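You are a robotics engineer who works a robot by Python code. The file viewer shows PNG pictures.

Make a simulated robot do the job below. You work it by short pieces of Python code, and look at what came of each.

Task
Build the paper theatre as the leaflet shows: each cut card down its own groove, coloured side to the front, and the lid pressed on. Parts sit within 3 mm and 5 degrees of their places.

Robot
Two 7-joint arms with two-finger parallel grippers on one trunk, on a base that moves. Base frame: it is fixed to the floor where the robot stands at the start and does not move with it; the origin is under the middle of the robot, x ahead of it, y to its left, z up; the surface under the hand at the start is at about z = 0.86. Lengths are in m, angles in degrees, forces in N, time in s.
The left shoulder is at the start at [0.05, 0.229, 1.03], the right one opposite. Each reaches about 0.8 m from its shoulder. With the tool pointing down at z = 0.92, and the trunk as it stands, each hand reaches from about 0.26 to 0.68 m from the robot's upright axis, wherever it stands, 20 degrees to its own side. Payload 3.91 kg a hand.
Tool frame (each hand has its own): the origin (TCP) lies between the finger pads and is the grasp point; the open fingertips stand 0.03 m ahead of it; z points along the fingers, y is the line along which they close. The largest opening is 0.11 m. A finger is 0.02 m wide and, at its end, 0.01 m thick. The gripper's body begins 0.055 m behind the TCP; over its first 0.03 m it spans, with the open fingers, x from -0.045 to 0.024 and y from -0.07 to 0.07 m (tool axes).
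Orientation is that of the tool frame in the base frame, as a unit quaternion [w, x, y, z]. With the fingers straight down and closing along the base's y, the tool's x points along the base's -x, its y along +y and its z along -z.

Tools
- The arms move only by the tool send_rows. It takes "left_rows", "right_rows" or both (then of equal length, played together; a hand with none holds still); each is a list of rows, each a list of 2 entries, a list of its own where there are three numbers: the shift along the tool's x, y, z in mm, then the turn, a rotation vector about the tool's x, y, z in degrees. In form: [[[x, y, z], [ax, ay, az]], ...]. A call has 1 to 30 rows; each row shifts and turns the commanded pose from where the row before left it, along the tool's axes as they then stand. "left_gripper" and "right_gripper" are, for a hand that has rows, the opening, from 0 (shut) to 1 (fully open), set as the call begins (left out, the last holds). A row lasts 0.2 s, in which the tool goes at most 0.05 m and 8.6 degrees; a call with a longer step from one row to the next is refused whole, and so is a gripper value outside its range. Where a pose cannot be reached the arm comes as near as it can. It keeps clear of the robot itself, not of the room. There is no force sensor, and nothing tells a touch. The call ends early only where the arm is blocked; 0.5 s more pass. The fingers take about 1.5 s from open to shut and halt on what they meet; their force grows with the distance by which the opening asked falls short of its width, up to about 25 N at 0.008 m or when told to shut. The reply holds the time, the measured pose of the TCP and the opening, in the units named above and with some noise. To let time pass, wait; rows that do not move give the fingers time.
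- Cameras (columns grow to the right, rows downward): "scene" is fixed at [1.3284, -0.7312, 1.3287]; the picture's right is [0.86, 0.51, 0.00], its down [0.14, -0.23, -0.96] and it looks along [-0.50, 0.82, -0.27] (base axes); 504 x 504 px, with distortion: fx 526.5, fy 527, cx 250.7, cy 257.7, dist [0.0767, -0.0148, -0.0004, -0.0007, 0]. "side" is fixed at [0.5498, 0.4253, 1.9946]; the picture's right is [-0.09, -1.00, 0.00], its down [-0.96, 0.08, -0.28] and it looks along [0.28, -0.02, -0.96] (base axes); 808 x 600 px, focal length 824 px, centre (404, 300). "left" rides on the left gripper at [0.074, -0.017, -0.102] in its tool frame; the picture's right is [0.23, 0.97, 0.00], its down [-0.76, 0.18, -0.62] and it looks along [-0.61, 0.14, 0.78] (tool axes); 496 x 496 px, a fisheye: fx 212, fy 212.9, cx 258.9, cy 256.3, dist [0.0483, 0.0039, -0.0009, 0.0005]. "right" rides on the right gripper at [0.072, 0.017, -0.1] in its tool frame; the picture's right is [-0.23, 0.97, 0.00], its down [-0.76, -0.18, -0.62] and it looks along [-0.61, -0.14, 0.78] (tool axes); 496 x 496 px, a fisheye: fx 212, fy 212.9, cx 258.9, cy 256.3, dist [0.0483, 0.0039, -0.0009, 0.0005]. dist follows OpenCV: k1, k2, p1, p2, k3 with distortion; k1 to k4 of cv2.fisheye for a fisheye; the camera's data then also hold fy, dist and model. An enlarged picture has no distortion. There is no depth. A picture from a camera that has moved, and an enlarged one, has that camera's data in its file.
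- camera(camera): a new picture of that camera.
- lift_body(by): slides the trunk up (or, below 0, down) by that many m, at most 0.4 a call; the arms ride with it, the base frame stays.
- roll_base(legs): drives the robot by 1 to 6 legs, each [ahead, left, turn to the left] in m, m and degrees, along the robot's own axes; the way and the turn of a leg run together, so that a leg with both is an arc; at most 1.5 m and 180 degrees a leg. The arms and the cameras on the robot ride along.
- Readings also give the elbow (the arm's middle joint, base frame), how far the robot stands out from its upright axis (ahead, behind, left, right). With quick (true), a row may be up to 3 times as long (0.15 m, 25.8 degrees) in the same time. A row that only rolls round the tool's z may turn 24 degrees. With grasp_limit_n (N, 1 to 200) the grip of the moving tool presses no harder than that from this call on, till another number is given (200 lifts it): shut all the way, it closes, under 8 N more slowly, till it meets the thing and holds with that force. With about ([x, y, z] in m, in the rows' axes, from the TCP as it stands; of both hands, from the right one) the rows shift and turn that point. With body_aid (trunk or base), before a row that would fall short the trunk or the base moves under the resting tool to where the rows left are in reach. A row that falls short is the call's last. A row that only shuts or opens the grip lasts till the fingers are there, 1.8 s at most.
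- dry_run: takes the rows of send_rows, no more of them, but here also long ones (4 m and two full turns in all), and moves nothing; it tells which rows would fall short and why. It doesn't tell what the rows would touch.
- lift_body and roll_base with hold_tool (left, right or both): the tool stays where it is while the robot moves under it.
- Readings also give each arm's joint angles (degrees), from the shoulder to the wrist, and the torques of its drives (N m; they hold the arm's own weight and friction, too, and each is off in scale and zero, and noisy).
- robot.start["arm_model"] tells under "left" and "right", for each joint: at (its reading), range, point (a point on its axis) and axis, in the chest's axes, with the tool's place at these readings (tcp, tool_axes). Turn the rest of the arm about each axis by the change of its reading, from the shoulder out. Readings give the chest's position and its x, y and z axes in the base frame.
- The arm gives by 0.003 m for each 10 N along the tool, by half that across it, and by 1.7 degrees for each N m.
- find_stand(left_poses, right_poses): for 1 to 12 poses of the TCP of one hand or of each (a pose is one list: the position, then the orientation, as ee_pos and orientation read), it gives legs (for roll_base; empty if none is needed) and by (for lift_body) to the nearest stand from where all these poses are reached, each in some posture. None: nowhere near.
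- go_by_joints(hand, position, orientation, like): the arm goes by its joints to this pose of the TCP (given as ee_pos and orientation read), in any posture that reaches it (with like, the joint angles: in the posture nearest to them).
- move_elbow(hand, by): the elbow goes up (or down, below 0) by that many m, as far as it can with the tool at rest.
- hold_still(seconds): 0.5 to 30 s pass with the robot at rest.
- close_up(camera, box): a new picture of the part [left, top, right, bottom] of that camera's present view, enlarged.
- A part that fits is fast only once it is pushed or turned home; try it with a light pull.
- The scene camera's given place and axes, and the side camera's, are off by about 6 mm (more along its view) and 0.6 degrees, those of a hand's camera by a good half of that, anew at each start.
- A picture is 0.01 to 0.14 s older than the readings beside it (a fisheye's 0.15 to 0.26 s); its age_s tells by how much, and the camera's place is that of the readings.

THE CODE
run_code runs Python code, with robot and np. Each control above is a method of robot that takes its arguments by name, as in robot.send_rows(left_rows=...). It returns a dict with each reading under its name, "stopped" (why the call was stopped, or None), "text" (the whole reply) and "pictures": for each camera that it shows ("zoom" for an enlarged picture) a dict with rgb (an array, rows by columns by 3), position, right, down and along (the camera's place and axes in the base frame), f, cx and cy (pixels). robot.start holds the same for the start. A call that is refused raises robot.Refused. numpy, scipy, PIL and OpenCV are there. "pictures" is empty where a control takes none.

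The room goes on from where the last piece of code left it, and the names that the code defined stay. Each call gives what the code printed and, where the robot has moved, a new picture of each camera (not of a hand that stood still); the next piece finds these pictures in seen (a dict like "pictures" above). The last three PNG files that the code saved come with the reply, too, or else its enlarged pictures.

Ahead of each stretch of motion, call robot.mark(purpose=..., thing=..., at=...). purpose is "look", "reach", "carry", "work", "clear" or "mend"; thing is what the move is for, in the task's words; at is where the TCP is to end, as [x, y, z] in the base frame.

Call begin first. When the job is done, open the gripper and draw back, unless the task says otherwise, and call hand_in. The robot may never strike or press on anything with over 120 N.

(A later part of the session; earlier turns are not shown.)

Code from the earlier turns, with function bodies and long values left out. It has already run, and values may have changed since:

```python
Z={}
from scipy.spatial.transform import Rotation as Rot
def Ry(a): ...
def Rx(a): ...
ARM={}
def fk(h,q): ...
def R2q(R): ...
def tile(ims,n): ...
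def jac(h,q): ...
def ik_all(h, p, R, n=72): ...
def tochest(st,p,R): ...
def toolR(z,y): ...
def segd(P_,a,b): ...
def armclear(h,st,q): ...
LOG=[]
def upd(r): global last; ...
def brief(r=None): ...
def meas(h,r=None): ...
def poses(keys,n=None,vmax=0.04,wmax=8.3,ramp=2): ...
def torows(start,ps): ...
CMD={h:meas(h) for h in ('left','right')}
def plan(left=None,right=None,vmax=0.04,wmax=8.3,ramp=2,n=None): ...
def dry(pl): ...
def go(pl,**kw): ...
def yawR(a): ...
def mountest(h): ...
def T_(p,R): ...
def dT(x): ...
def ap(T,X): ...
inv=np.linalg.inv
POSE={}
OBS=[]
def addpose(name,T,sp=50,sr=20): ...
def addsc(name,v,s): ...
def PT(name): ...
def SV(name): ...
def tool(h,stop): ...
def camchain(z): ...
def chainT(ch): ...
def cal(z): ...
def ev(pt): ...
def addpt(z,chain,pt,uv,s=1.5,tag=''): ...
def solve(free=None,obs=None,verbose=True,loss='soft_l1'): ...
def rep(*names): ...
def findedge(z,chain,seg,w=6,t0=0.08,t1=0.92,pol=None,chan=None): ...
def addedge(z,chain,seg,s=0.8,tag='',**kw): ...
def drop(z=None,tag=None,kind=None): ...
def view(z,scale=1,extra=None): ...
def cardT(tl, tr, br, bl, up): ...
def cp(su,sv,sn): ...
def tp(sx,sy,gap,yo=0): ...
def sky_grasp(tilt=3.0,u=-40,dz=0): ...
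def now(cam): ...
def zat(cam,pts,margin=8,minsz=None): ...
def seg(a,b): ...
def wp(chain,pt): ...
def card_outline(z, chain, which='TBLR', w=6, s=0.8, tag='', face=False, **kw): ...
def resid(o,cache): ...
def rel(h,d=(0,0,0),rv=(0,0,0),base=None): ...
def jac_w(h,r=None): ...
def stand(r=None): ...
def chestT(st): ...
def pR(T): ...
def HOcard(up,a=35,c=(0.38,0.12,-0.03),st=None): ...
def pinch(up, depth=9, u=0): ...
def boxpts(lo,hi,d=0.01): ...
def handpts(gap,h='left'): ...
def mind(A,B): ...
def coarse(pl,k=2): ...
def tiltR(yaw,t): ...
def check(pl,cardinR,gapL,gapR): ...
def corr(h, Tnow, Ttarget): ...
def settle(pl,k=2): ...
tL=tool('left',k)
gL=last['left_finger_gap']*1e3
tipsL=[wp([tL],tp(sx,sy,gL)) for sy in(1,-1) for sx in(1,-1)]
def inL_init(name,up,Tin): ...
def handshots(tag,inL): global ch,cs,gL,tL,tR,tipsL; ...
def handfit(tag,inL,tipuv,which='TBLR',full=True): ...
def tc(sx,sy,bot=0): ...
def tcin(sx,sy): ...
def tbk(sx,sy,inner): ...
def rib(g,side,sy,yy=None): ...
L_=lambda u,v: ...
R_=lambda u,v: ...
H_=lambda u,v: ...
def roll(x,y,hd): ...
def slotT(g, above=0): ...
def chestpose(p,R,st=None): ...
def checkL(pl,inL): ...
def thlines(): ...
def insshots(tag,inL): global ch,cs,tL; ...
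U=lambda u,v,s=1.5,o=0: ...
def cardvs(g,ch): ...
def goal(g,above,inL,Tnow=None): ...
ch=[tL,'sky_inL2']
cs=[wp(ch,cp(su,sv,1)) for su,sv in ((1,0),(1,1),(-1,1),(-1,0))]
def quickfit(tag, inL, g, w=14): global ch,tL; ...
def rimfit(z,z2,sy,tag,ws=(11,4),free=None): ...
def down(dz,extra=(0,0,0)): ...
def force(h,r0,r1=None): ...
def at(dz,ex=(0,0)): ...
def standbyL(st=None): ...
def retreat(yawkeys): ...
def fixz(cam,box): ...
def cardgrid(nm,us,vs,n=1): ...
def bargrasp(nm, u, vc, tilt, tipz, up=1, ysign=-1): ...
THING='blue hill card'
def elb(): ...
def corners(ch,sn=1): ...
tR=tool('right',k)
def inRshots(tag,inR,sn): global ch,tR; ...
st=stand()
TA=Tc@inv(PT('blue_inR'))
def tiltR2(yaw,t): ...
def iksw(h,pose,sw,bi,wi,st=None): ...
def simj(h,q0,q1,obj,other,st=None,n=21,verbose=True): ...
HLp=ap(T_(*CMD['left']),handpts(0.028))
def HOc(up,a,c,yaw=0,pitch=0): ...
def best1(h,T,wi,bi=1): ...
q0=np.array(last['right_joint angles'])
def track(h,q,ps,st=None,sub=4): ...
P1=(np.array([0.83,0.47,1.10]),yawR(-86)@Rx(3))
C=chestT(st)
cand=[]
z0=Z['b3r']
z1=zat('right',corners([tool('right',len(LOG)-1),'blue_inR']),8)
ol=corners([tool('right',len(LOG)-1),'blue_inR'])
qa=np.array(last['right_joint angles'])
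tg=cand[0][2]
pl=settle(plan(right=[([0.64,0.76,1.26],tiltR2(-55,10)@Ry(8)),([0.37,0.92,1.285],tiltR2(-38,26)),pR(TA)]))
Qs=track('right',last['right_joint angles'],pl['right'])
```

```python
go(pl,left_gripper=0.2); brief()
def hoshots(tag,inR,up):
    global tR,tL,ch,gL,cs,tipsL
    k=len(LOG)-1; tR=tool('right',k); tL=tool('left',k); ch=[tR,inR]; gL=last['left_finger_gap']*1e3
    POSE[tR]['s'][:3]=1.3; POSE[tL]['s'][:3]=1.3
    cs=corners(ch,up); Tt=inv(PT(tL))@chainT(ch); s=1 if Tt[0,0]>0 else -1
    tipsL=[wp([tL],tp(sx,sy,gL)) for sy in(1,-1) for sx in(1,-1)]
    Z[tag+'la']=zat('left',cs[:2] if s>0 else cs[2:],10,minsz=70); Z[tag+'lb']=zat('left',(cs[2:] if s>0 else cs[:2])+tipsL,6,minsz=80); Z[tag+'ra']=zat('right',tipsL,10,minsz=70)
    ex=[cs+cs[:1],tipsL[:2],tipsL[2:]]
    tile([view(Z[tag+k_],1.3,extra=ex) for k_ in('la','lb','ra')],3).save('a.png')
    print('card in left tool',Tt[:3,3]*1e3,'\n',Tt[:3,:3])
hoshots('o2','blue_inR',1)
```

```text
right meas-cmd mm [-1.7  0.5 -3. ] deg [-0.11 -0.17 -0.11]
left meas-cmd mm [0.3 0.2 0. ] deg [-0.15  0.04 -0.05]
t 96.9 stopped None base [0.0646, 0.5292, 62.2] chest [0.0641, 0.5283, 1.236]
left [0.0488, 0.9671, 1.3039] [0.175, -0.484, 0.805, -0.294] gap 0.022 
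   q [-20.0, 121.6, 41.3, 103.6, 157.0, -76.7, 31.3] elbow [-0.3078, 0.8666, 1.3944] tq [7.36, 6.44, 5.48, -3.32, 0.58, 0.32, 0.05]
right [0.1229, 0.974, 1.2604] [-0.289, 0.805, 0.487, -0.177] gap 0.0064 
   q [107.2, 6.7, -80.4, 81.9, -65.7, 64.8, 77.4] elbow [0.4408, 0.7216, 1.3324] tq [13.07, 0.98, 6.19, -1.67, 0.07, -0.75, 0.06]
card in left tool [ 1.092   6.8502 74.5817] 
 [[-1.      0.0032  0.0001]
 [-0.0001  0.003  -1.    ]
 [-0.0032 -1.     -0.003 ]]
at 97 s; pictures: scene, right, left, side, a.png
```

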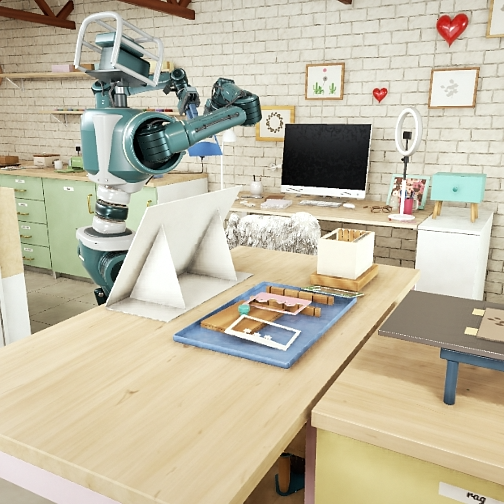

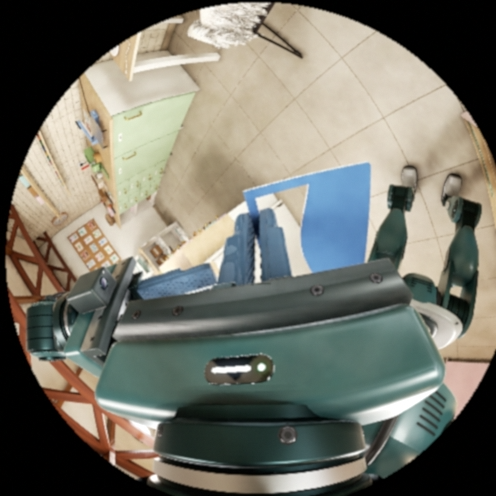

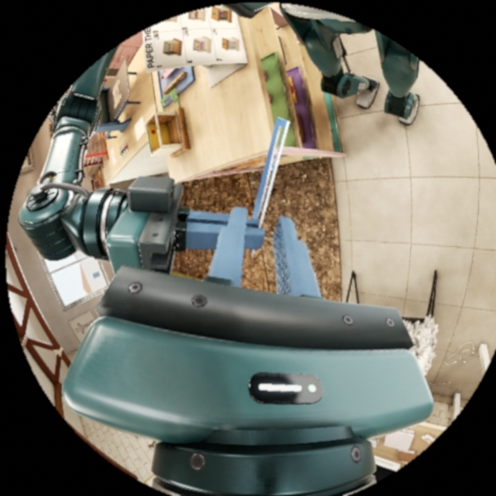

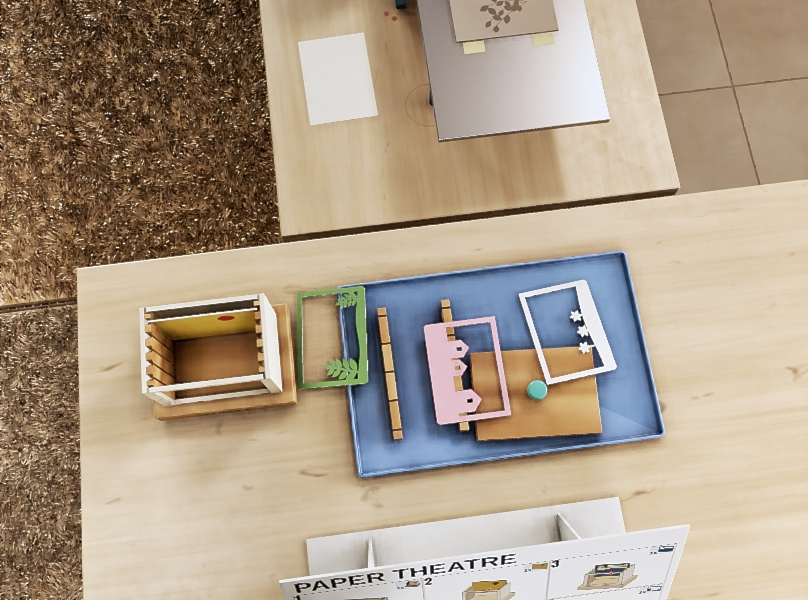

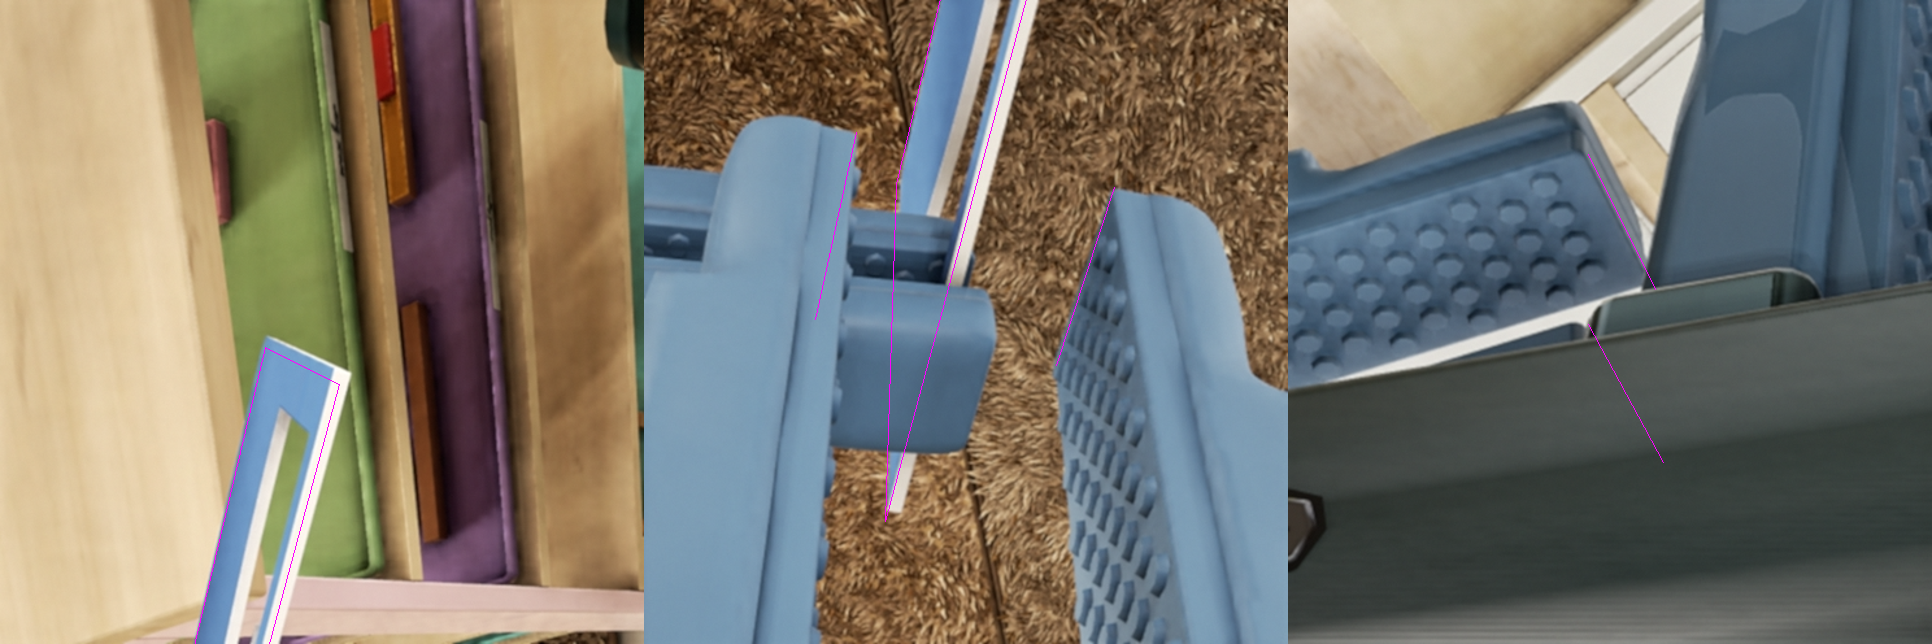

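```python
addpose('blue_inR2',PT('blue_inR'),[0.7,0.7,0.7],[1.0,0.4,0.4]); ch=[tR,'blue_inR2']
z=Z['o2la']; addpt(z,ch,cp(-1,0,-1),U(351,372,1.3),1.5,'o2'); addpt(z,ch,cp(-1,0,1),U(334,367,1.3),2,'o2')
z=Z['o2lb']; addpt(z,ch,cp(1,0,-1),U(902,512,1.3,644),1.5,'o2'); addpt(z,ch,cp(1,0,1),U(888,512,1.3,644),2,'o2')
z=Z['o2ra']; addpt(z,[tL],tp(-1,1,gL),U(1583,150,1.3,1288),3,'o2')
fr=[tL,tR,'blue_inR2']; solve(free=fr,verbose=False)
z=Z['o2la']; addedge(z,ch,seg(cp(-1,0,-1),cp(1,0,-1)),w=5,t0=0.02,t1=0.25,tag='o2 T'); addedge(z,ch,seg(cp(-1,1,1),cp(1,1,1)),w=5,t0=0.04,t1=0.4,tag='o2 B')
z=Z['o2lb']; addedge(z,ch,seg(cp(-1,0,-1),cp(1,0,-1)),w=5,t0=0.4,t1=0.68,tag='o2 T'); addedge(z,ch,seg(cp(-1,1,1),cp(1,1,1)),w=5,t0=0.6,t1=0.95,tag='o2 B')
solve(free=fr); Tt=inv(PT(tL))@chainT(ch); print('card in left tool',Tt[:3,3]*1e3,'\n',Tt[:3,:3])
tile([view(Z['o2'+k_],1.3) for k_ in('la','lb','ra')],3).save('a.png')
tgt=corr('left',PT(tL),chainT(ch)@pinch(1,8.5))
def approach(tgt):
    p0,R0=CMD['left']; mid=rel('left',(0,0,-22),base=tgt); return settle(plan(left=[mid,tgt],vmax=0.015))
pl=approach(tgt); dry(pl); print(mind(ap(T_(*tgt),handpts(0.022)),ap(T_(*CMD['right']),handpts(0.0064,'right'))))
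```

```text
rms 0.45 n 9
card in left tool [ 2.5325  6.6241 75.1605] 
 [[-1.      0.0024 -0.0069]
 [ 0.0069  0.0017 -1.    ]
 [-0.0024 -1.     -0.0017]]
8 rows: every row is in reach
0.005131679573247636
at 97 s; pictures: scene, side, a.png
```

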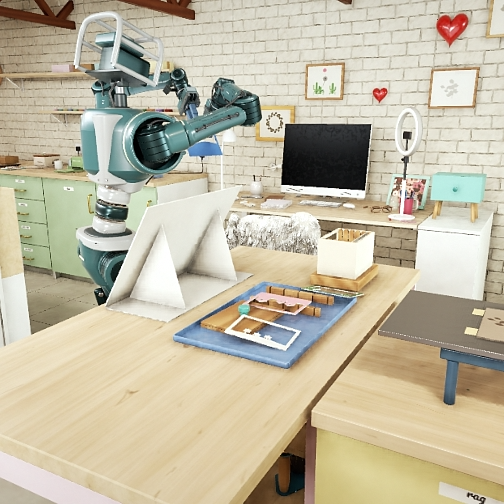

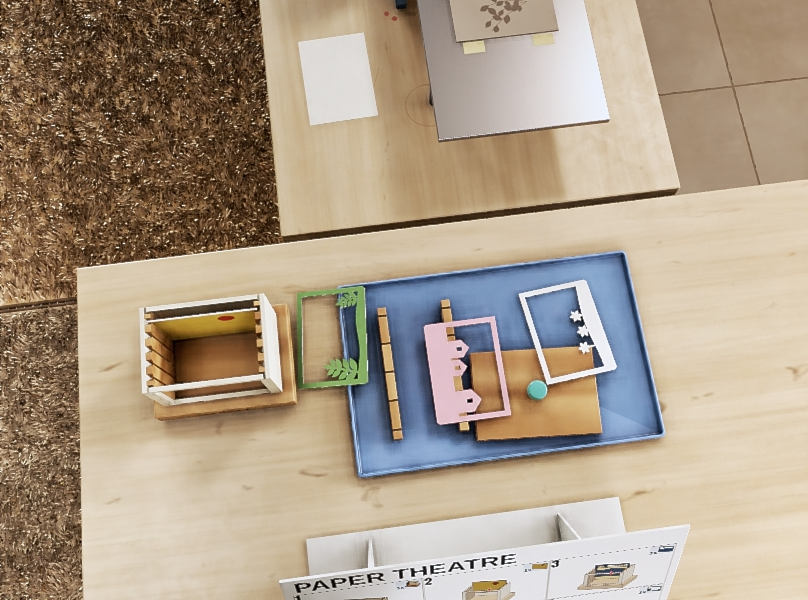

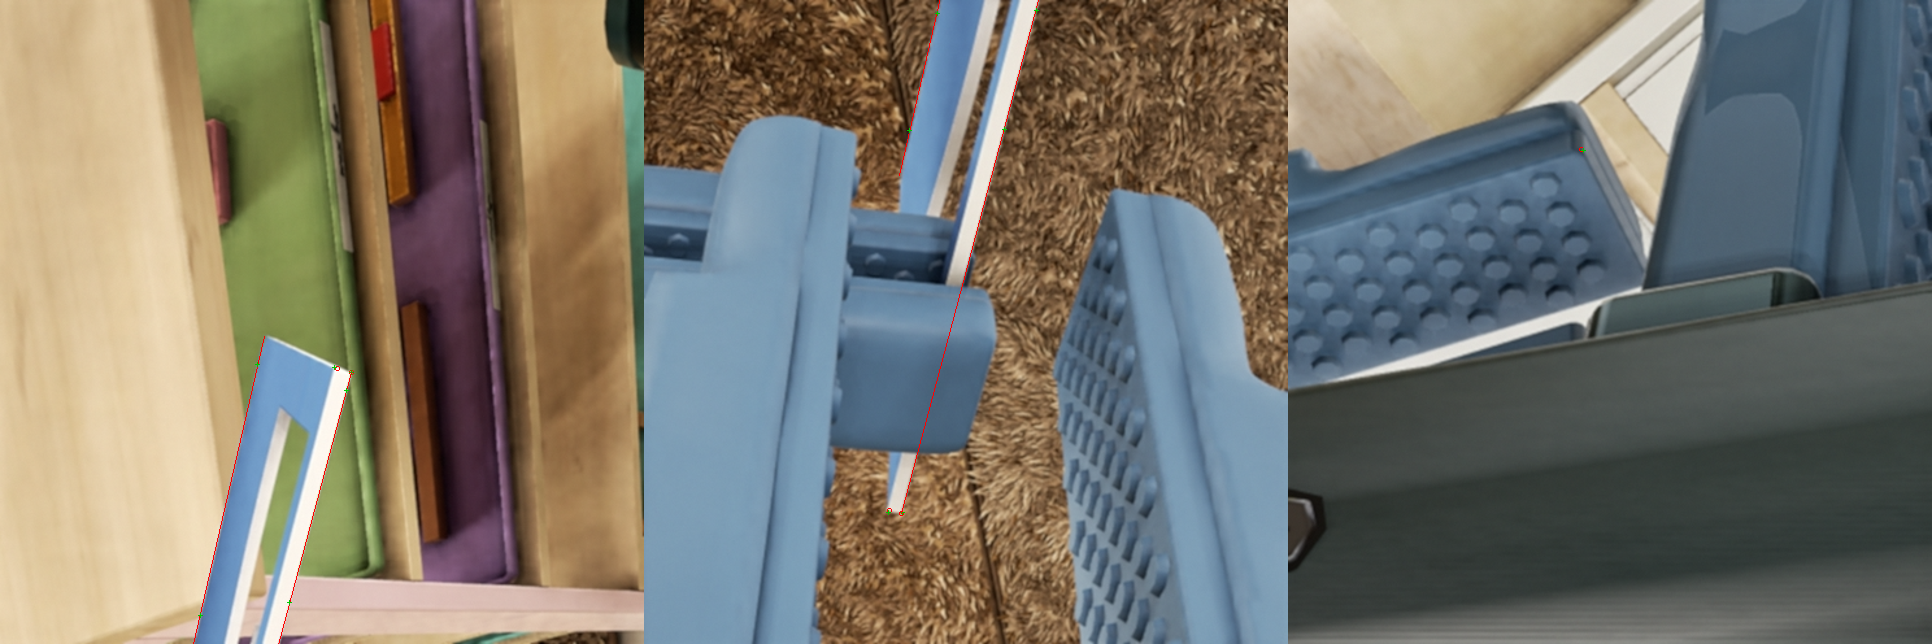

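```python
robot.mark(purpose='reach',thing=THING,at=tgt[0].round(3).tolist())
go(pl,left_gripper=0.12); brief()
def pinchcheck(tag,inR,up):
    global tR,tL,ch,gL,cs,tipsL
    k=len(LOG)-1; tR=tool('right',k); tL=tool('left',k); ch=[tR,inR]; gL=last['left_finger_gap']*1e3
    POSE[tR]['s'][:3]=1.3; POSE[tL]['s'][:3]=1.3
    cs=corners(ch,up); Tt=inv(PT(tL))@chainT(ch); s=1 if Tt[0,0]>0 else -1; ny=1 if Tt[1,2]>0 else -1
    tipsL=[wp([tL],tp(sx,sy,gL)) for sy in(1,-1) for sx in(1,-1)]
    za=Z[tag+'la']=zat('left',cs[:2] if s>0 else cs[2:],10,minsz=70); zb=Z[tag+'lb']=zat('left',tipsL,6,minsz=70)
    for w in (14,5):
        drop(tag=tag)
        addedge(za,ch,seg(cp(s,0,ny),cp(-s,0,ny)),w=w if w<10 else 8,t0=0.02,t1=0.25,tag=tag+' T'); addedge(za,ch,seg(cp(s,1,-ny),cp(-s,1,-ny)),w=w,t0=0.04,t1=0.4,tag=tag+' B')
        addedge(za,ch,seg(cp(s,0,ny),cp(s,1,ny)),w=w,tag=tag+' S')
        solve(free=[tL,tR],verbose=(w==5))
    Tt=inv(PT(tL))@chainT(ch); print('card in left tool',Tt[:3,3]*1e3,'\n',Tt[:3,:3])
    cs=corners(ch,-up); tile([view(za,1.3),view(zb,1.3,extra=[cs+cs[:1]])],2).save('a.png'); return Tt
Tt=pinchcheck('p2','blue_inR2',1)
```

```text
left meas-cmd mm [1.  1.6 0.4] deg [ 0.23 -0.02  0.18]
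t 98.6 stopped None base [0.0646, 0.5292, 62.2] chest [0.0638, 0.5288, 1.2387]
left [0.0742, 0.9524, 1.2589] [0.178, -0.488, 0.803, -0.292] gap 0.013 
   q [-26.1, 120.1, 43.8, 111.7, 152.1, -67.2, 34.5] elbow [-0.3049, 0.88, 1.381] tq [7.45, 5.95, 5.43, -2.93, 0.51, 0.47, 0.05]
right [0.1226, 0.974, 1.2601] [-0.289, 0.805, 0.487, -0.177] gap 0.0064 
   q [107.0, 6.8, -80.6, 82.2, -65.9, 64.5, 77.4] elbow [0.4437, 0.7205, 1.3324] tq [13.25, 1.6, 6.47, -1.8, 0.14, -0.65, 0.01]
rms 0.24 n 3
card in left tool [-0.1493  0.4241 22.0879] 
 [[-1.     -0.0057 -0.0002]
 [ 0.0002  0.0008 -1.    ]
 [ 0.0057 -1.     -0.0008]]
at 99 s; pictures: scene, left, side, a.png
```

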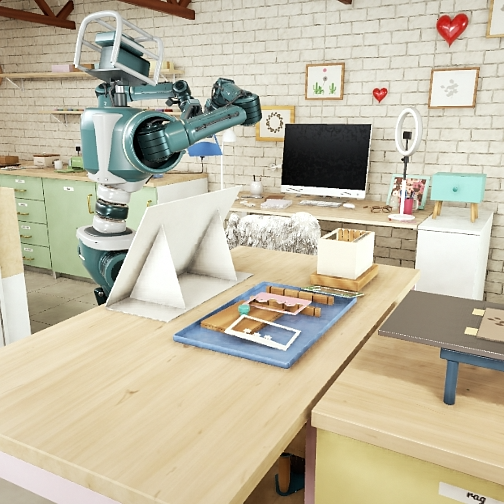

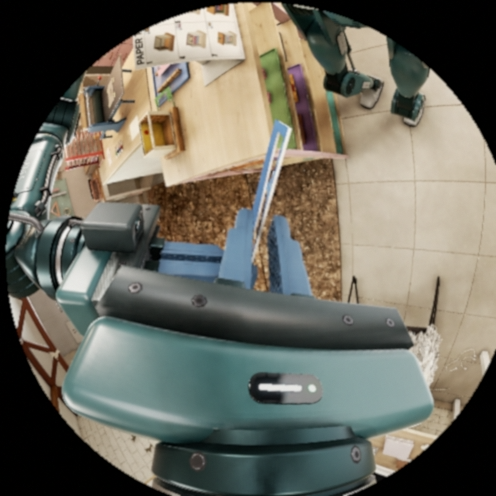

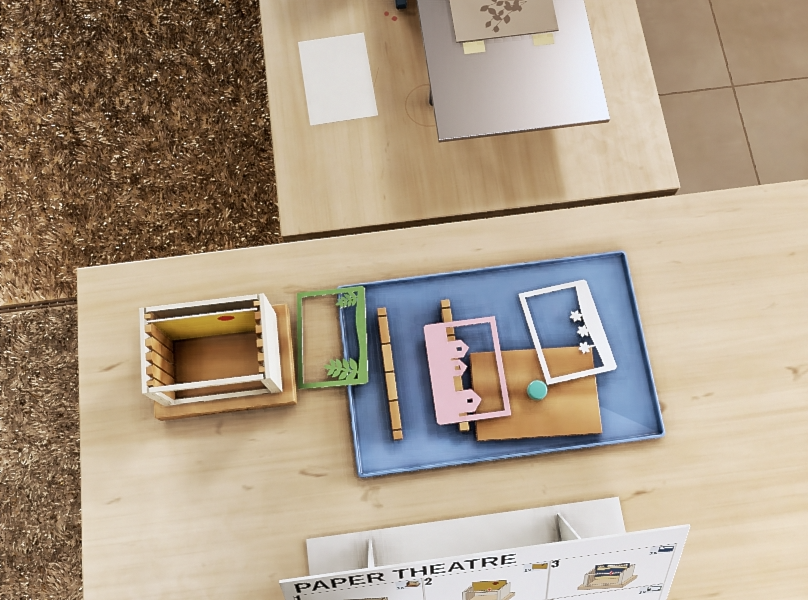

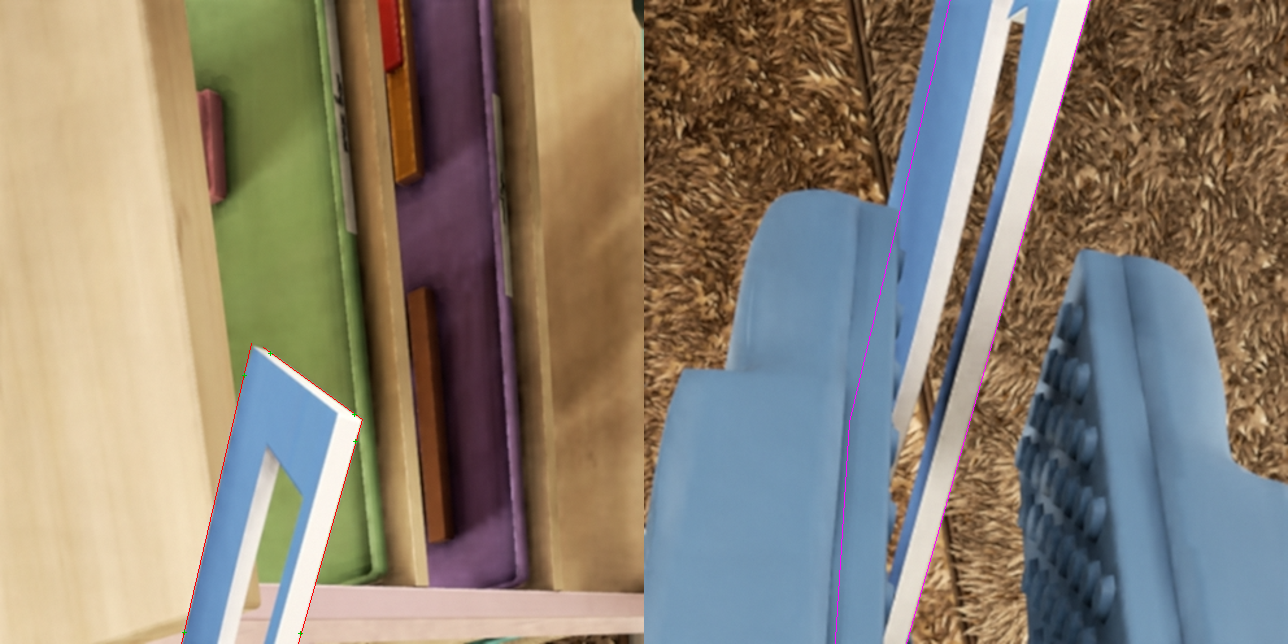

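```python
def handover(inLname,up,Tt,ropen):
    go({'left':[CMD['left']]},left_gripper=0.0); print('left gap',last['left_finger_gap'])
    assert 0.0008<last['left_finger_gap']<0.0025
    tgt=rel('right',(0,0,-60)); robot.mark(purpose='clear',thing=THING,at=tgt[0].round(3).tolist())
    go({'right':[CMD['right']]*2+settle(plan(right=[tgt],vmax=0.02))['right']},right_gripper=ropen,grasp_limit_n=200); brief()
    inL_init(inLname,up,Tt)
handover('blue_inL',1,Tt,0.18)
handshots('h2','blue_inL')
```

```text
left meas-cmd mm [1.  1.6 0.3] deg [ 0.23 -0.02  0.18]
left gap 0.0012
right meas-cmd mm [-2.1  0.8 -2.3] deg [-0.11 -0.17 -0.11]
t 101.6 stopped None base [0.0646, 0.5292, 62.2] chest [0.0637, 0.5289, 1.2387]
left [0.0742, 0.9524, 1.2588] [0.178, -0.487, 0.804, -0.292] gap 0.0011 
   q [-26.1, 120.1, 43.8, 111.7, 152.1, -67.2, 34.5] elbow [-0.3068, 0.8832, 1.3836] tq [7.91, 6.28, 5.46, -3.25, 0.54, 0.37, 0.07]
right [0.1567, 0.9567, 1.3071] [-0.289, 0.805, 0.487, -0.177] gap 0.02 
   q [110.2, 11.7, -76.8, 82.4, -61.8, 70.6, 75.8] elbow [0.4619, 0.6983, 1.3497] tq [12.99, 1.79, 6.14, -1.8, 0.15, -0.68, 0.05]
at 102 s; pictures: scene, right, left, side, a.png
```

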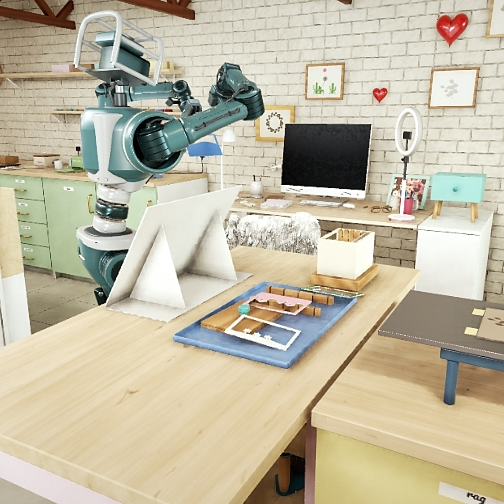

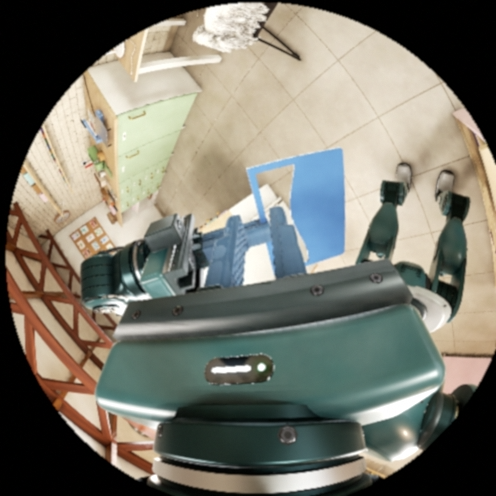

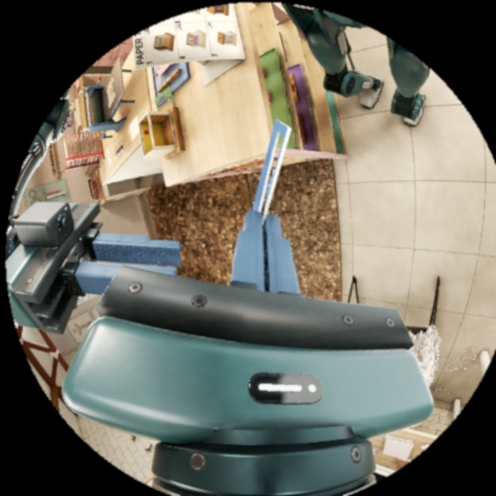

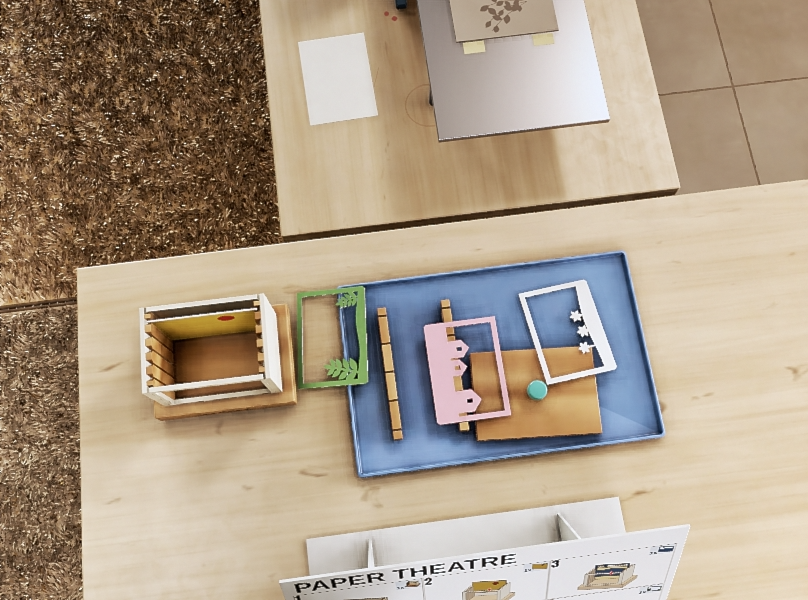

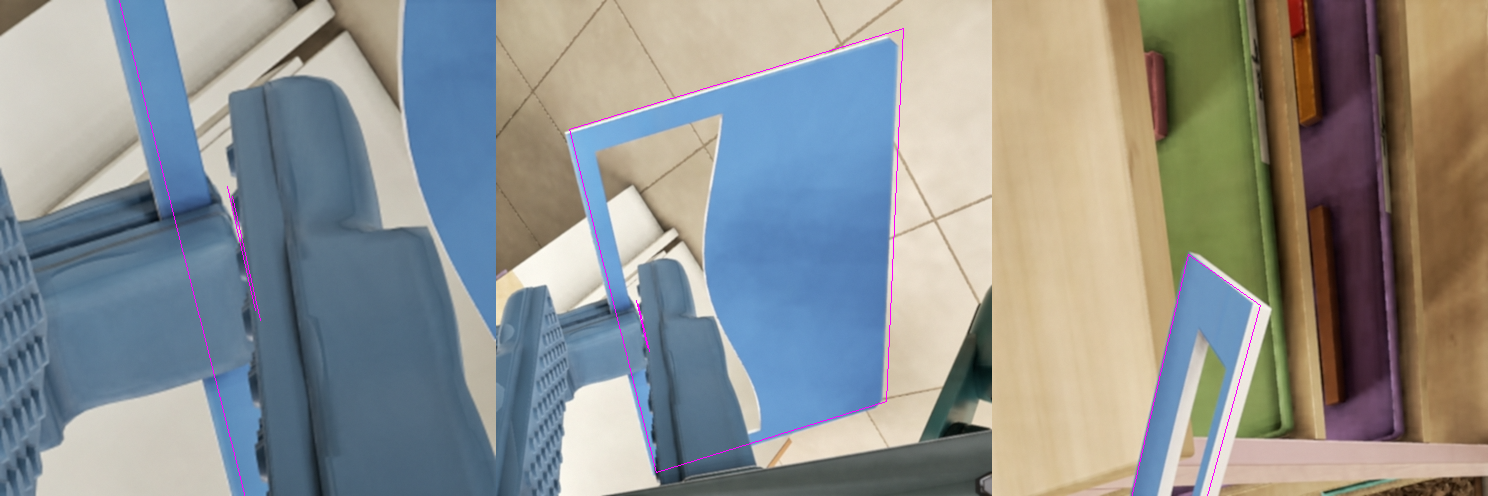

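```python
def handfit(tag,inL,tipuv,edges):
    z=Z[tag+'ra']; fr=[inL,tL,tR]; POSE[tR]['s'][:3]=1.5; POSE[tL]['s'][:3]=1.5
    for sx,uv in tipuv.items(): addpt(z,[tL],tp(sx,-1,gL),uv,3,tag+' tipL')
    solve(free=fr,verbose=False)
    s=1 if PT(inL)[0,0]>0 else -1; ny=1 if PT(inL)[1,2]>0 else -1
    for w in (8,4):
        drop(tag=tag+' e')
        for a,b,t0,t1 in edges: addedge(Z[tag+'rb'],ch,seg(cp(*a,-ny),cp(*b,-ny)),w=w,t0=t0,t1=t1,tag=tag+' e rb')
        z=Z[tag+'la']
        addedge(z,ch,seg(cp(s,0,ny),cp(-s,0,ny)),w=w,t0=0.02,t1=0.3,tag=tag+' e T'); addedge(z,ch,seg(cp(s,1,-ny),cp(-s,1,-ny)),w=w,t0=0.04,t1=0.4,tag=tag+' e B')
        addedge(z,ch,seg(cp(s,0,ny),cp(s,1,ny)),w=w,tag=tag+' e side')
        solve(free=fr,verbose=(w==4))
    rep(inL); print(PT(inL)[:3,:3])
    tile([view(Z[tag+'ra']),view(Z[tag+'rb']),view(Z[tag+'la'])],3).save('a.png')
handfit('h2','blue_inL',{-1:(217,203)},[((1,0),(-1,0),0.03,0.38),((1,0),(1,1),0.08,0.92),((1,1),(-1,1),0.05,0.95),((-1,0),(-1,1),0.5,0.92)])
# theatre: freeze the old pose variable, start a new one
nth=0
def renew_theatre():
    global nth
    nth+=1; old='th_old%d'%nth; POSE[old]=POSE.pop('th')
    for o in OBS: o['ch']=[old if c=='th' else c for c in o['ch']]
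    addpose('th',PT(old),[2,2,0.02],[0.01,0.01,0.6])
    z=fixz('side',[135,285,285,400])
    for w in (6,3):
        drop(z=z)
        for a,b in (((1,1),(1,-1)),((1,1),(-1,1))): addedge(z,['th'],seg(tc(*a),tc(*b)),w=w,tag='thnew',s=0.5)
        addedge(z,['th'],seg(tc(1,-1,1),tc(-1,-1,1)),w=w,tag='thnew',s=0.7)
        addedge(z,['th'],seg(tbk(-1,1,1),tbk(-1,-1,1)),w=w,tag='thnew',s=0.5,t0=0.15,t1=0.85)
        solve(free=['th'],verbose=(w==3))
    rep('th'); return z
z=renew_theatre(); view(z,1.2,extra=thlines()).save('b.png')
Tg=slotT(1)@inv(PT('blue_inL')); robot.mark(purpose='carry',thing=THING,at=Tg[:3,3].round(3).tolist())
roll(0.055,0.615,-65)
for h in CMD: CMD[h]=meas(h)
```

```text
rms 0.32 n 8
blue_inL x [-0.09  0.05 -0.11  0.14 -0.1  -0.28] sd [0.08 0.42 0.15 0.07 0.14 0.09] pos [-0.0001  0.0001  0.022 ]
[[-1.     -0.005   0.0017]
 [-0.0017 -0.0025 -1.    ]
 [ 0.005  -1.      0.0025]]
rms 0.93 n 4
th x [ 0.48  0.74  0.   -0.    0.    0.21] sd [0.07 0.09 0.02 0.01 0.01 0.06] pos [0.8109 0.6582 0.9898]
left meas-cmd [ 4.3 -4.3  1.9] [-0.19 -0.29  0.3 ]
right meas-cmd [ 5.2 -3.1 -2.5] [-0.1   0.21  0.27]
t 107.2 stopped None base [0.0494, 0.6201, -62.6] chest [0.0519, 0.6147, 1.2382]
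left [0.395, 0.3681, 1.2604] [-0.175, 0.485, 0.805, -0.293] gap 0.0011 
   q [-26.1, 120.1, 43.8, 111.7, 152.1, -67.2, 34.5] elbow [0.5507, 0.722, 1.381] tq [7.83, 5.85, 5.51, -2.8, 0.55, 0.41, 0.06]
right [0.3512, 0.2962, 1.3069] [-0.291, 0.806, -0.485, 0.173] gap 0.02 
   q [110.2, 11.7, -76.8, 82.4, -61.8, 70.6, 75.8] elbow [-0.0344, 0.1894, 1.3494] tq [13.17, 1.2, 6.06, -2.2, 0.13, -0.6, 0.02]
at 107 s; pictures: scene, right, left, side, a.png, b.png
```

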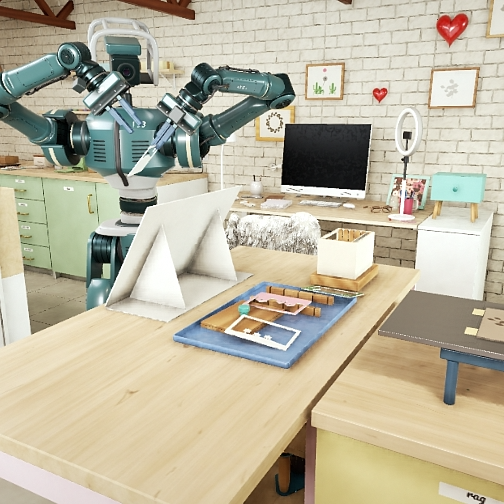

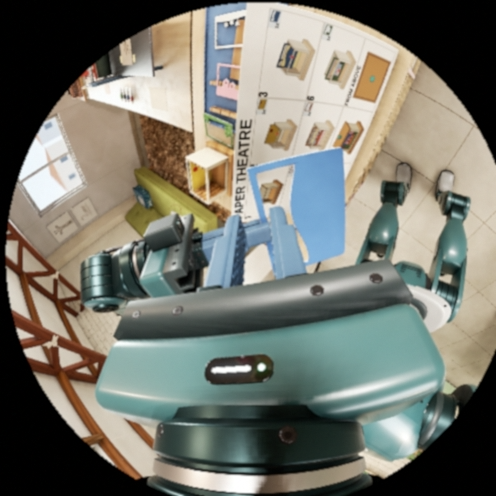

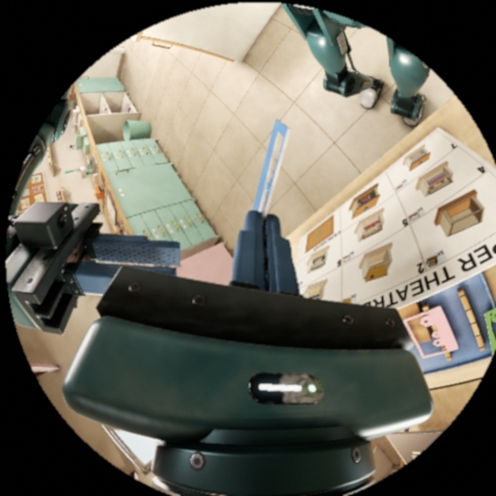

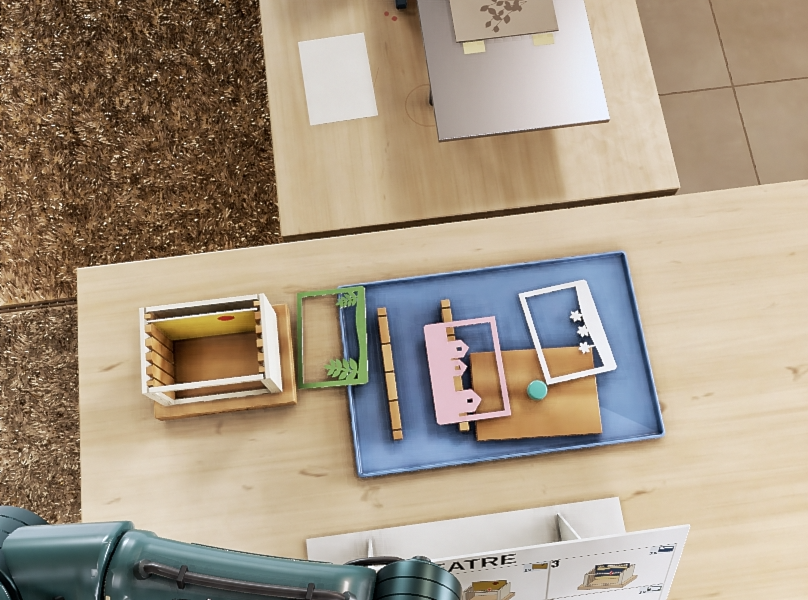

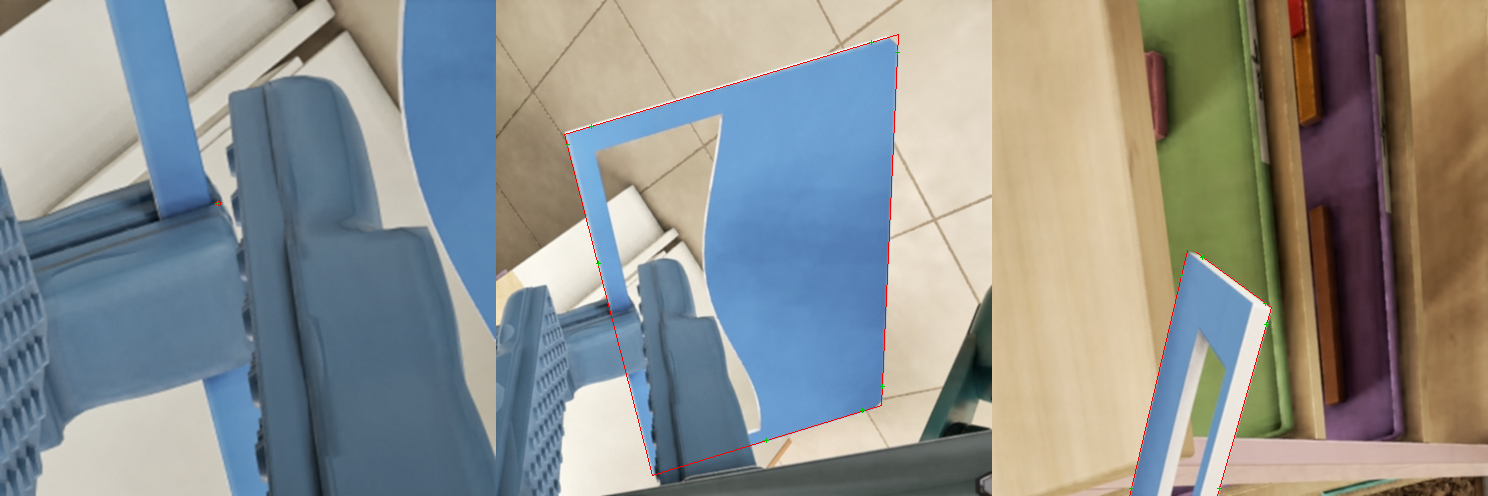

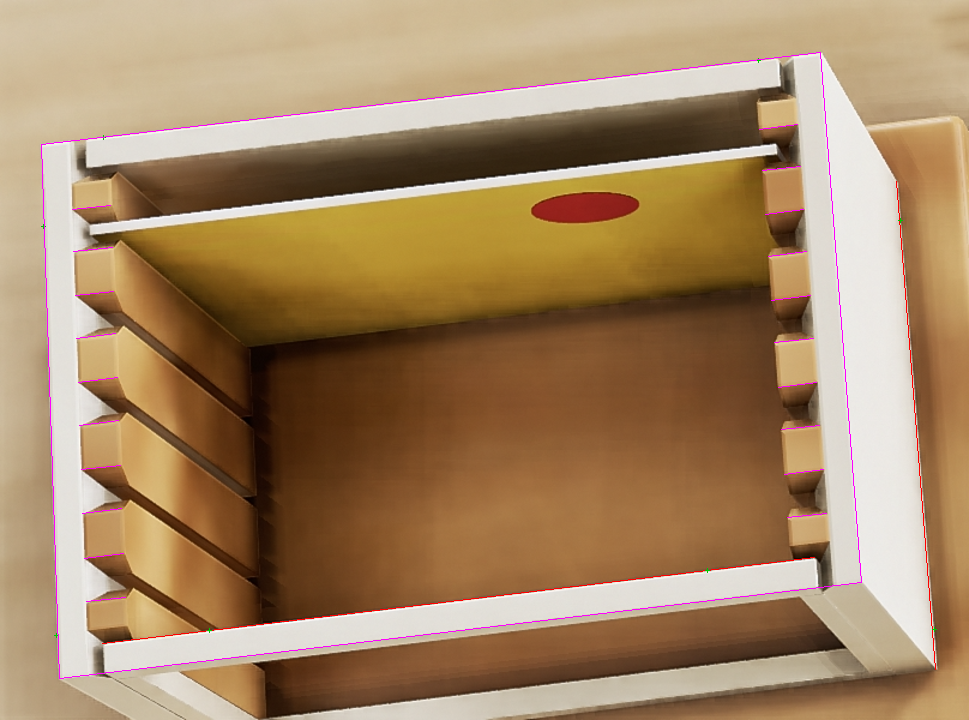

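```python
def across(nm,u,tipdepth,up,ysign=1,tilt=None):
    T=PT(nm); R=toolR(-up*T[:3,2],ysign*T[:3,1]); c=ap(T,np.array([u,-SV('H')/2,0])*1e-3)
    return c+R[:,2]*(tipdepth-30)*1e-3,R
Gp=across('pink',35,5,1); print(Gp)
st=stand()
for rdy in ([0.45,-0.27,0.05],[0.48,-0.20,0.05]):
  RDY=chestpose(rdy,yawR(-50)); plr=plan(right=[RDY])['right']; qr=track('right',last['right_joint angles'],plr)[-1]; print('ready',qr.round())
  for sx,sy,hd in ((0.055,0.50,35),(0.055,0.45,35),(0.055,0.42,42),(0.055,0.36,40),(0.055,0.55,45),(0.055,0.30,35)):
    s2=(sx,sy,hd,1.238); r2=chestpose(rdy,yawR(-50),s2)
    ps=poses([r2,(np.array([0.72,0.36,1.16]),yawR(-70)),(Gp[0]+[0,0,0.07],Gp[1]),Gp]); Qs=track('right',qr,ps,s2)
    print((sx,sy,hd),r2[0].round(2),Qs[-1].round(),round(min(armclear('right',s2,q) for q in Qs),3))
```

```text
(array([0.7339, 0.3223, 0.9091]), array([[ 0.9989,  0.046 , -0.005 ],
       [ 0.046 , -0.9989,  0.0031],
       [-0.0048, -0.0034, -1.    ]]))
ready [114.  47. -79.  88. -74. 118.   6.]
(0.055, 0.5, 35) [0.58 0.54 1.29] [ 76.  69. -98.  69. -87.  69.  31.] -0.001
(0.055, 0.45, 35) [0.58 0.49 1.29] [ 76.  64. -96.  68. -89.  71.  37.] -0.001
(0.055, 0.42, 42) [0.57 0.52 1.29] [  78.   72. -100.   74.  -87.   68.   41.] 0.011
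(0.055, 0.36, 40) [0.57 0.44 1.29] [ 76.  61. -96.  70. -90.  71.  46.] 0.006
(0.055, 0.55, 45) [0.56 0.68 1.29] [  88.   90. -115.   74.  -81.   64.   24.] 0.013
(0.055, 0.3, 35) [0.58 0.34 1.29] [ 77.  43. -93.  57. -91.  74.  47.] -0.007
ready [114.  36. -82.  80. -73. 114.   9.]
(0.055, 0.5, 35) [0.56 0.61 1.29] [  79.   69. -101.   69.  -85.   68.   31.] 0.002
(0.055, 0.45, 35) [0.56 0.56 1.29] [ 78.  64. -99.  68. -87.  70.  37.] 0.002
(0.055, 0.42, 42) [0.55 0.59 1.29] [  80.   72. -103.   74.  -86.   67.   41.] 0.014
(0.055, 0.36, 40) [0.55 0.52 1.29] [ 78.  61. -99.  70. -88.  70.  46.] 0.009
(0.055, 0.55, 45) [0.54 0.75 1.29] [  91.   90. -118.   74.  -81.   64.   24.] 0.013
(0.055, 0.3, 35) [0.56 0.41 1.29] [ 78.  43. -96.  57. -89.  73.  47.] -0.003
at 107 s; pictures: none, as the robot has not moved
```

```python
def trackL(h,q,ps,st):
    # min-norm tracking with the joint limits respected
    q=np.array(q,float); Qs=[]; rng_=ARM[h]['rng']; err=0
    for p,R in ps:
        pc,Rc=tochest(st,p,R)
        for _ in range(10):
            p0,R0,_,J=jac(h,q); e=np.r_[pc-p0,Rot.from_matrix(Rc@R0.T).as_rotvec()*0.3]; J=J.copy(); J[3:]*=0.3
            dq=np.degrees(0.7*J.T@np.linalg.solve(J@J.T+1e-5*np.eye(6),e))
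            bad=((q+dq>rng_[:,1]-5)&(dq>0))|((q+dq<rng_[:,0]+5)&(dq<0))
            if bad.any(): J[:,bad]=0; dq=np.degrees(0.7*J.T@np.linalg.solve(J@J.T+1e-5*np.eye(6),e))
            q+=dq
        err=max(err,np.linalg.norm(e)); Qs.append(q.copy())
    return np.array(Qs),err
for rdy in ([0.45,-0.27,0.05],[0.47,-0.25,0.13]):
  RDY=chestpose(rdy,yawR(-50)); qr=trackL('right',last['right_joint angles'],plan(right=[RDY])['right'],st)[0][-1]; print('ready',rdy,qr.round())
  for zc in (1.238,1.275):
   for u in (35,-35):
    Gp=across('pink',u,5,1)
    for sx,sy,hd in ((0.055,0.42,45),(0.055,0.42,55),(0.055,0.30,50)):
      s2=(sx,sy,hd,zc); r2=chestpose(rdy,yawR(-50),s2)
      ps=poses([r2,(np.array([0.74,0.36,1.16]),yawR(-70)),(Gp[0]+[0,0,0.07],Gp[1]),Gp]); Qs,err=trackL('right',qr,ps,s2)
      print('  ',zc,u,(sx,sy,hd),Qs[-1].round(),round(err,4),round(min(armclear('right',s2,q) for q in Qs),3))
```

```text
ready [0.45, -0.27, 0.05] [126.  48. -98.  88. -66. 110.   2.]
   1.238 35 (0.055, 0.42, 45) [  98.   75. -128.   77.  -80.   62.   41.] 0.0 0.034
   1.238 35 (0.055, 0.42, 55) [ 119.   96. -142.   83.  -90.   67.   41.] 0.005 -0.018
   1.238 35 (0.055, 0.3, 50) [  93.   67. -122.   75.  -80.   62.   52.] 0.0 0.045
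   1.238 -35 (0.055, 0.42, 45) [  87.   63. -120.   50.  -68.   65.   25.] 0.0 0.036
   1.238 -35 (0.055, 0.42, 55) [ 113.   75. -159.   59.  -56.   56.   22.] 0.0123 0.044
   1.238 -35 (0.055, 0.3, 50) [  85.   57. -115.   47.  -70.   67.   34.] 0.0 0.03
   1.275 35 (0.055, 0.42, 45) [  89.   72. -125.   73.  -78.   56.   40.] 0.0 0.049
   1.275 35 (0.055, 0.42, 55) [ 107.   89. -142.   79.  -82.   56.   39.] 0.0 0.033
   1.275 35 (0.055, 0.3, 50) [  86.   65. -120.   71.  -79.   58.   51.] 0.0 0.058
   1.275 -35 (0.055, 0.42, 45) [  79.   60. -116.   44.  -66.   62.   22.] 0.0 0.048
   1.275 -35 (0.055, 0.42, 55) [  96.   73. -145.   54.  -54.   54.   20.] 0.005 0.073
   1.275 -35 (0.055, 0.3, 50) [  78.   53. -113.   41.  -68.   64.   31.] 0.0 0.044
ready [0.47, -0.25, 0.13] [ 142.   33. -117.   68.  -53.  110.   -8.]
   1.238 35 (0.055, 0.42, 45) [ 108.   72. -142.   77.  -74.   58.   40.] 0.0 0.044
   1.238 35 (0.055, 0.42, 55) [ 119.   96. -142.   83.  -90.   67.   41.] 0.0021 -0.018
   1.238 35 (0.055, 0.3, 50) [ 105.   63. -142.   75.  -70.   56.   50.] 0.0 0.062
   1.238 -35 (0.055, 0.42, 45) [  95.   60. -137.   50.  -57.   61.   22.] 0.0 0.052
   1.238 -35 (0.055, 0.42, 55) [ 107.   77. -147.   59.  -63.   59.   24.] 0.013 0.049
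   1.238 -35 (0.055, 0.3, 50) [  93.   53. -136.   47.  -56.   61.   31.] 0.0 0.049
   1.275 35 (0.055, 0.42, 45) [ 100.   69. -142.   73.  -70.   52.   38.] 0.0 0.061
   1.275 35 (0.055, 0.42, 55) [ 107.   89. -142.   79.  -82.   56.   39.] 0.0 0.026
   1.275 35 (0.055, 0.3, 50) [  98.   60. -141.   71.  -67.   51.   48.] 0.0 0.073
   1.275 -35 (0.055, 0.42, 45) [  87.   57. -135.   44.  -52.   58.   19.] 0.0 0.062
   1.275 -35 (0.055, 0.42, 55) [  96.   73. -145.   54.  -54.   54.   20.] 0.0073 0.072
   1.275 -35 (0.055, 0.3, 50) [  85.   50. -134.   41.  -52.   59.   28.] 0.0 0.062
at 107 s; pictures: none, as the robot has not moved
```

```python
st=stand(); RDYc=([0.47,-0.25,0.13],yawR(-50)); RDY=chestpose(*RDYc)
hov=pR(slotT(1,101+15)@inv(PT('blue_inL')))
keysL=[([0.52,0.37,1.29],yawR(22)@Rx(18)),([0.68,0.48,1.27],yawR(12)),([0.808,0.635,1.175],yawR(4)),hov]
pl=settle(plan(left=keysL,right=[RDY])); checkL(pl,PT('blue_inL'))
Qs,err=trackL('left',last['left_joint angles'],pl['left'],st); print(Qs[-1].round(),err,min(armclear('left',st,q) for q in Qs))
if dry(pl)['text']=='every row is in reach':
    go(pl,right_gripper=1.0); brief(); insshots('j1','blue_inL')
```

```text
leaflet, theatre, other hand [0.043 0.016 0.013]
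[-14.  96.  22.  56.  91. -99. -57.] 1.1028231356944946e-06 0.09499003214859672
20 rows: every row is in reach
left meas-cmd mm [-0.9  1.  -2.6] deg [ 0.29  0.04 -0.04]
right meas-cmd mm [-0.5  1.3 -1.3] deg [ 0.   -0.   -0.24]
t 111.8 stopped None base [0.0494, 0.6201, -62.6] chest [0.0518, 0.6145, 1.2385]
left [0.828, 0.66, 1.1247] [-0.001, 0.694, 0.72, -0.001] gap 0.0011 
   q [-13.3, 95.3, 20.5, 57.0, 90.5, -98.8, -56.7] elbow [0.563, 0.7957, 1.2684] tq [5.32, 16.05, 5.11, 0.06, 0.04, 0.03, 0.08]
right [0.0457, 0.0837, 1.3669] [0.0, 0.98, -0.198, 0.0] gap 0.1099 
   q [138.2, 34.5, -110.4, 68.6, -56.4, 112.1, -6.0] elbow [-0.1873, 0.2299, 1.4306] tq [11.17, -3.22, 4.63, -3.05, 0.03, -0.03, 0.04]
at 112 s; pictures: scene, right, left, side, a.png, b.png, c.png
```

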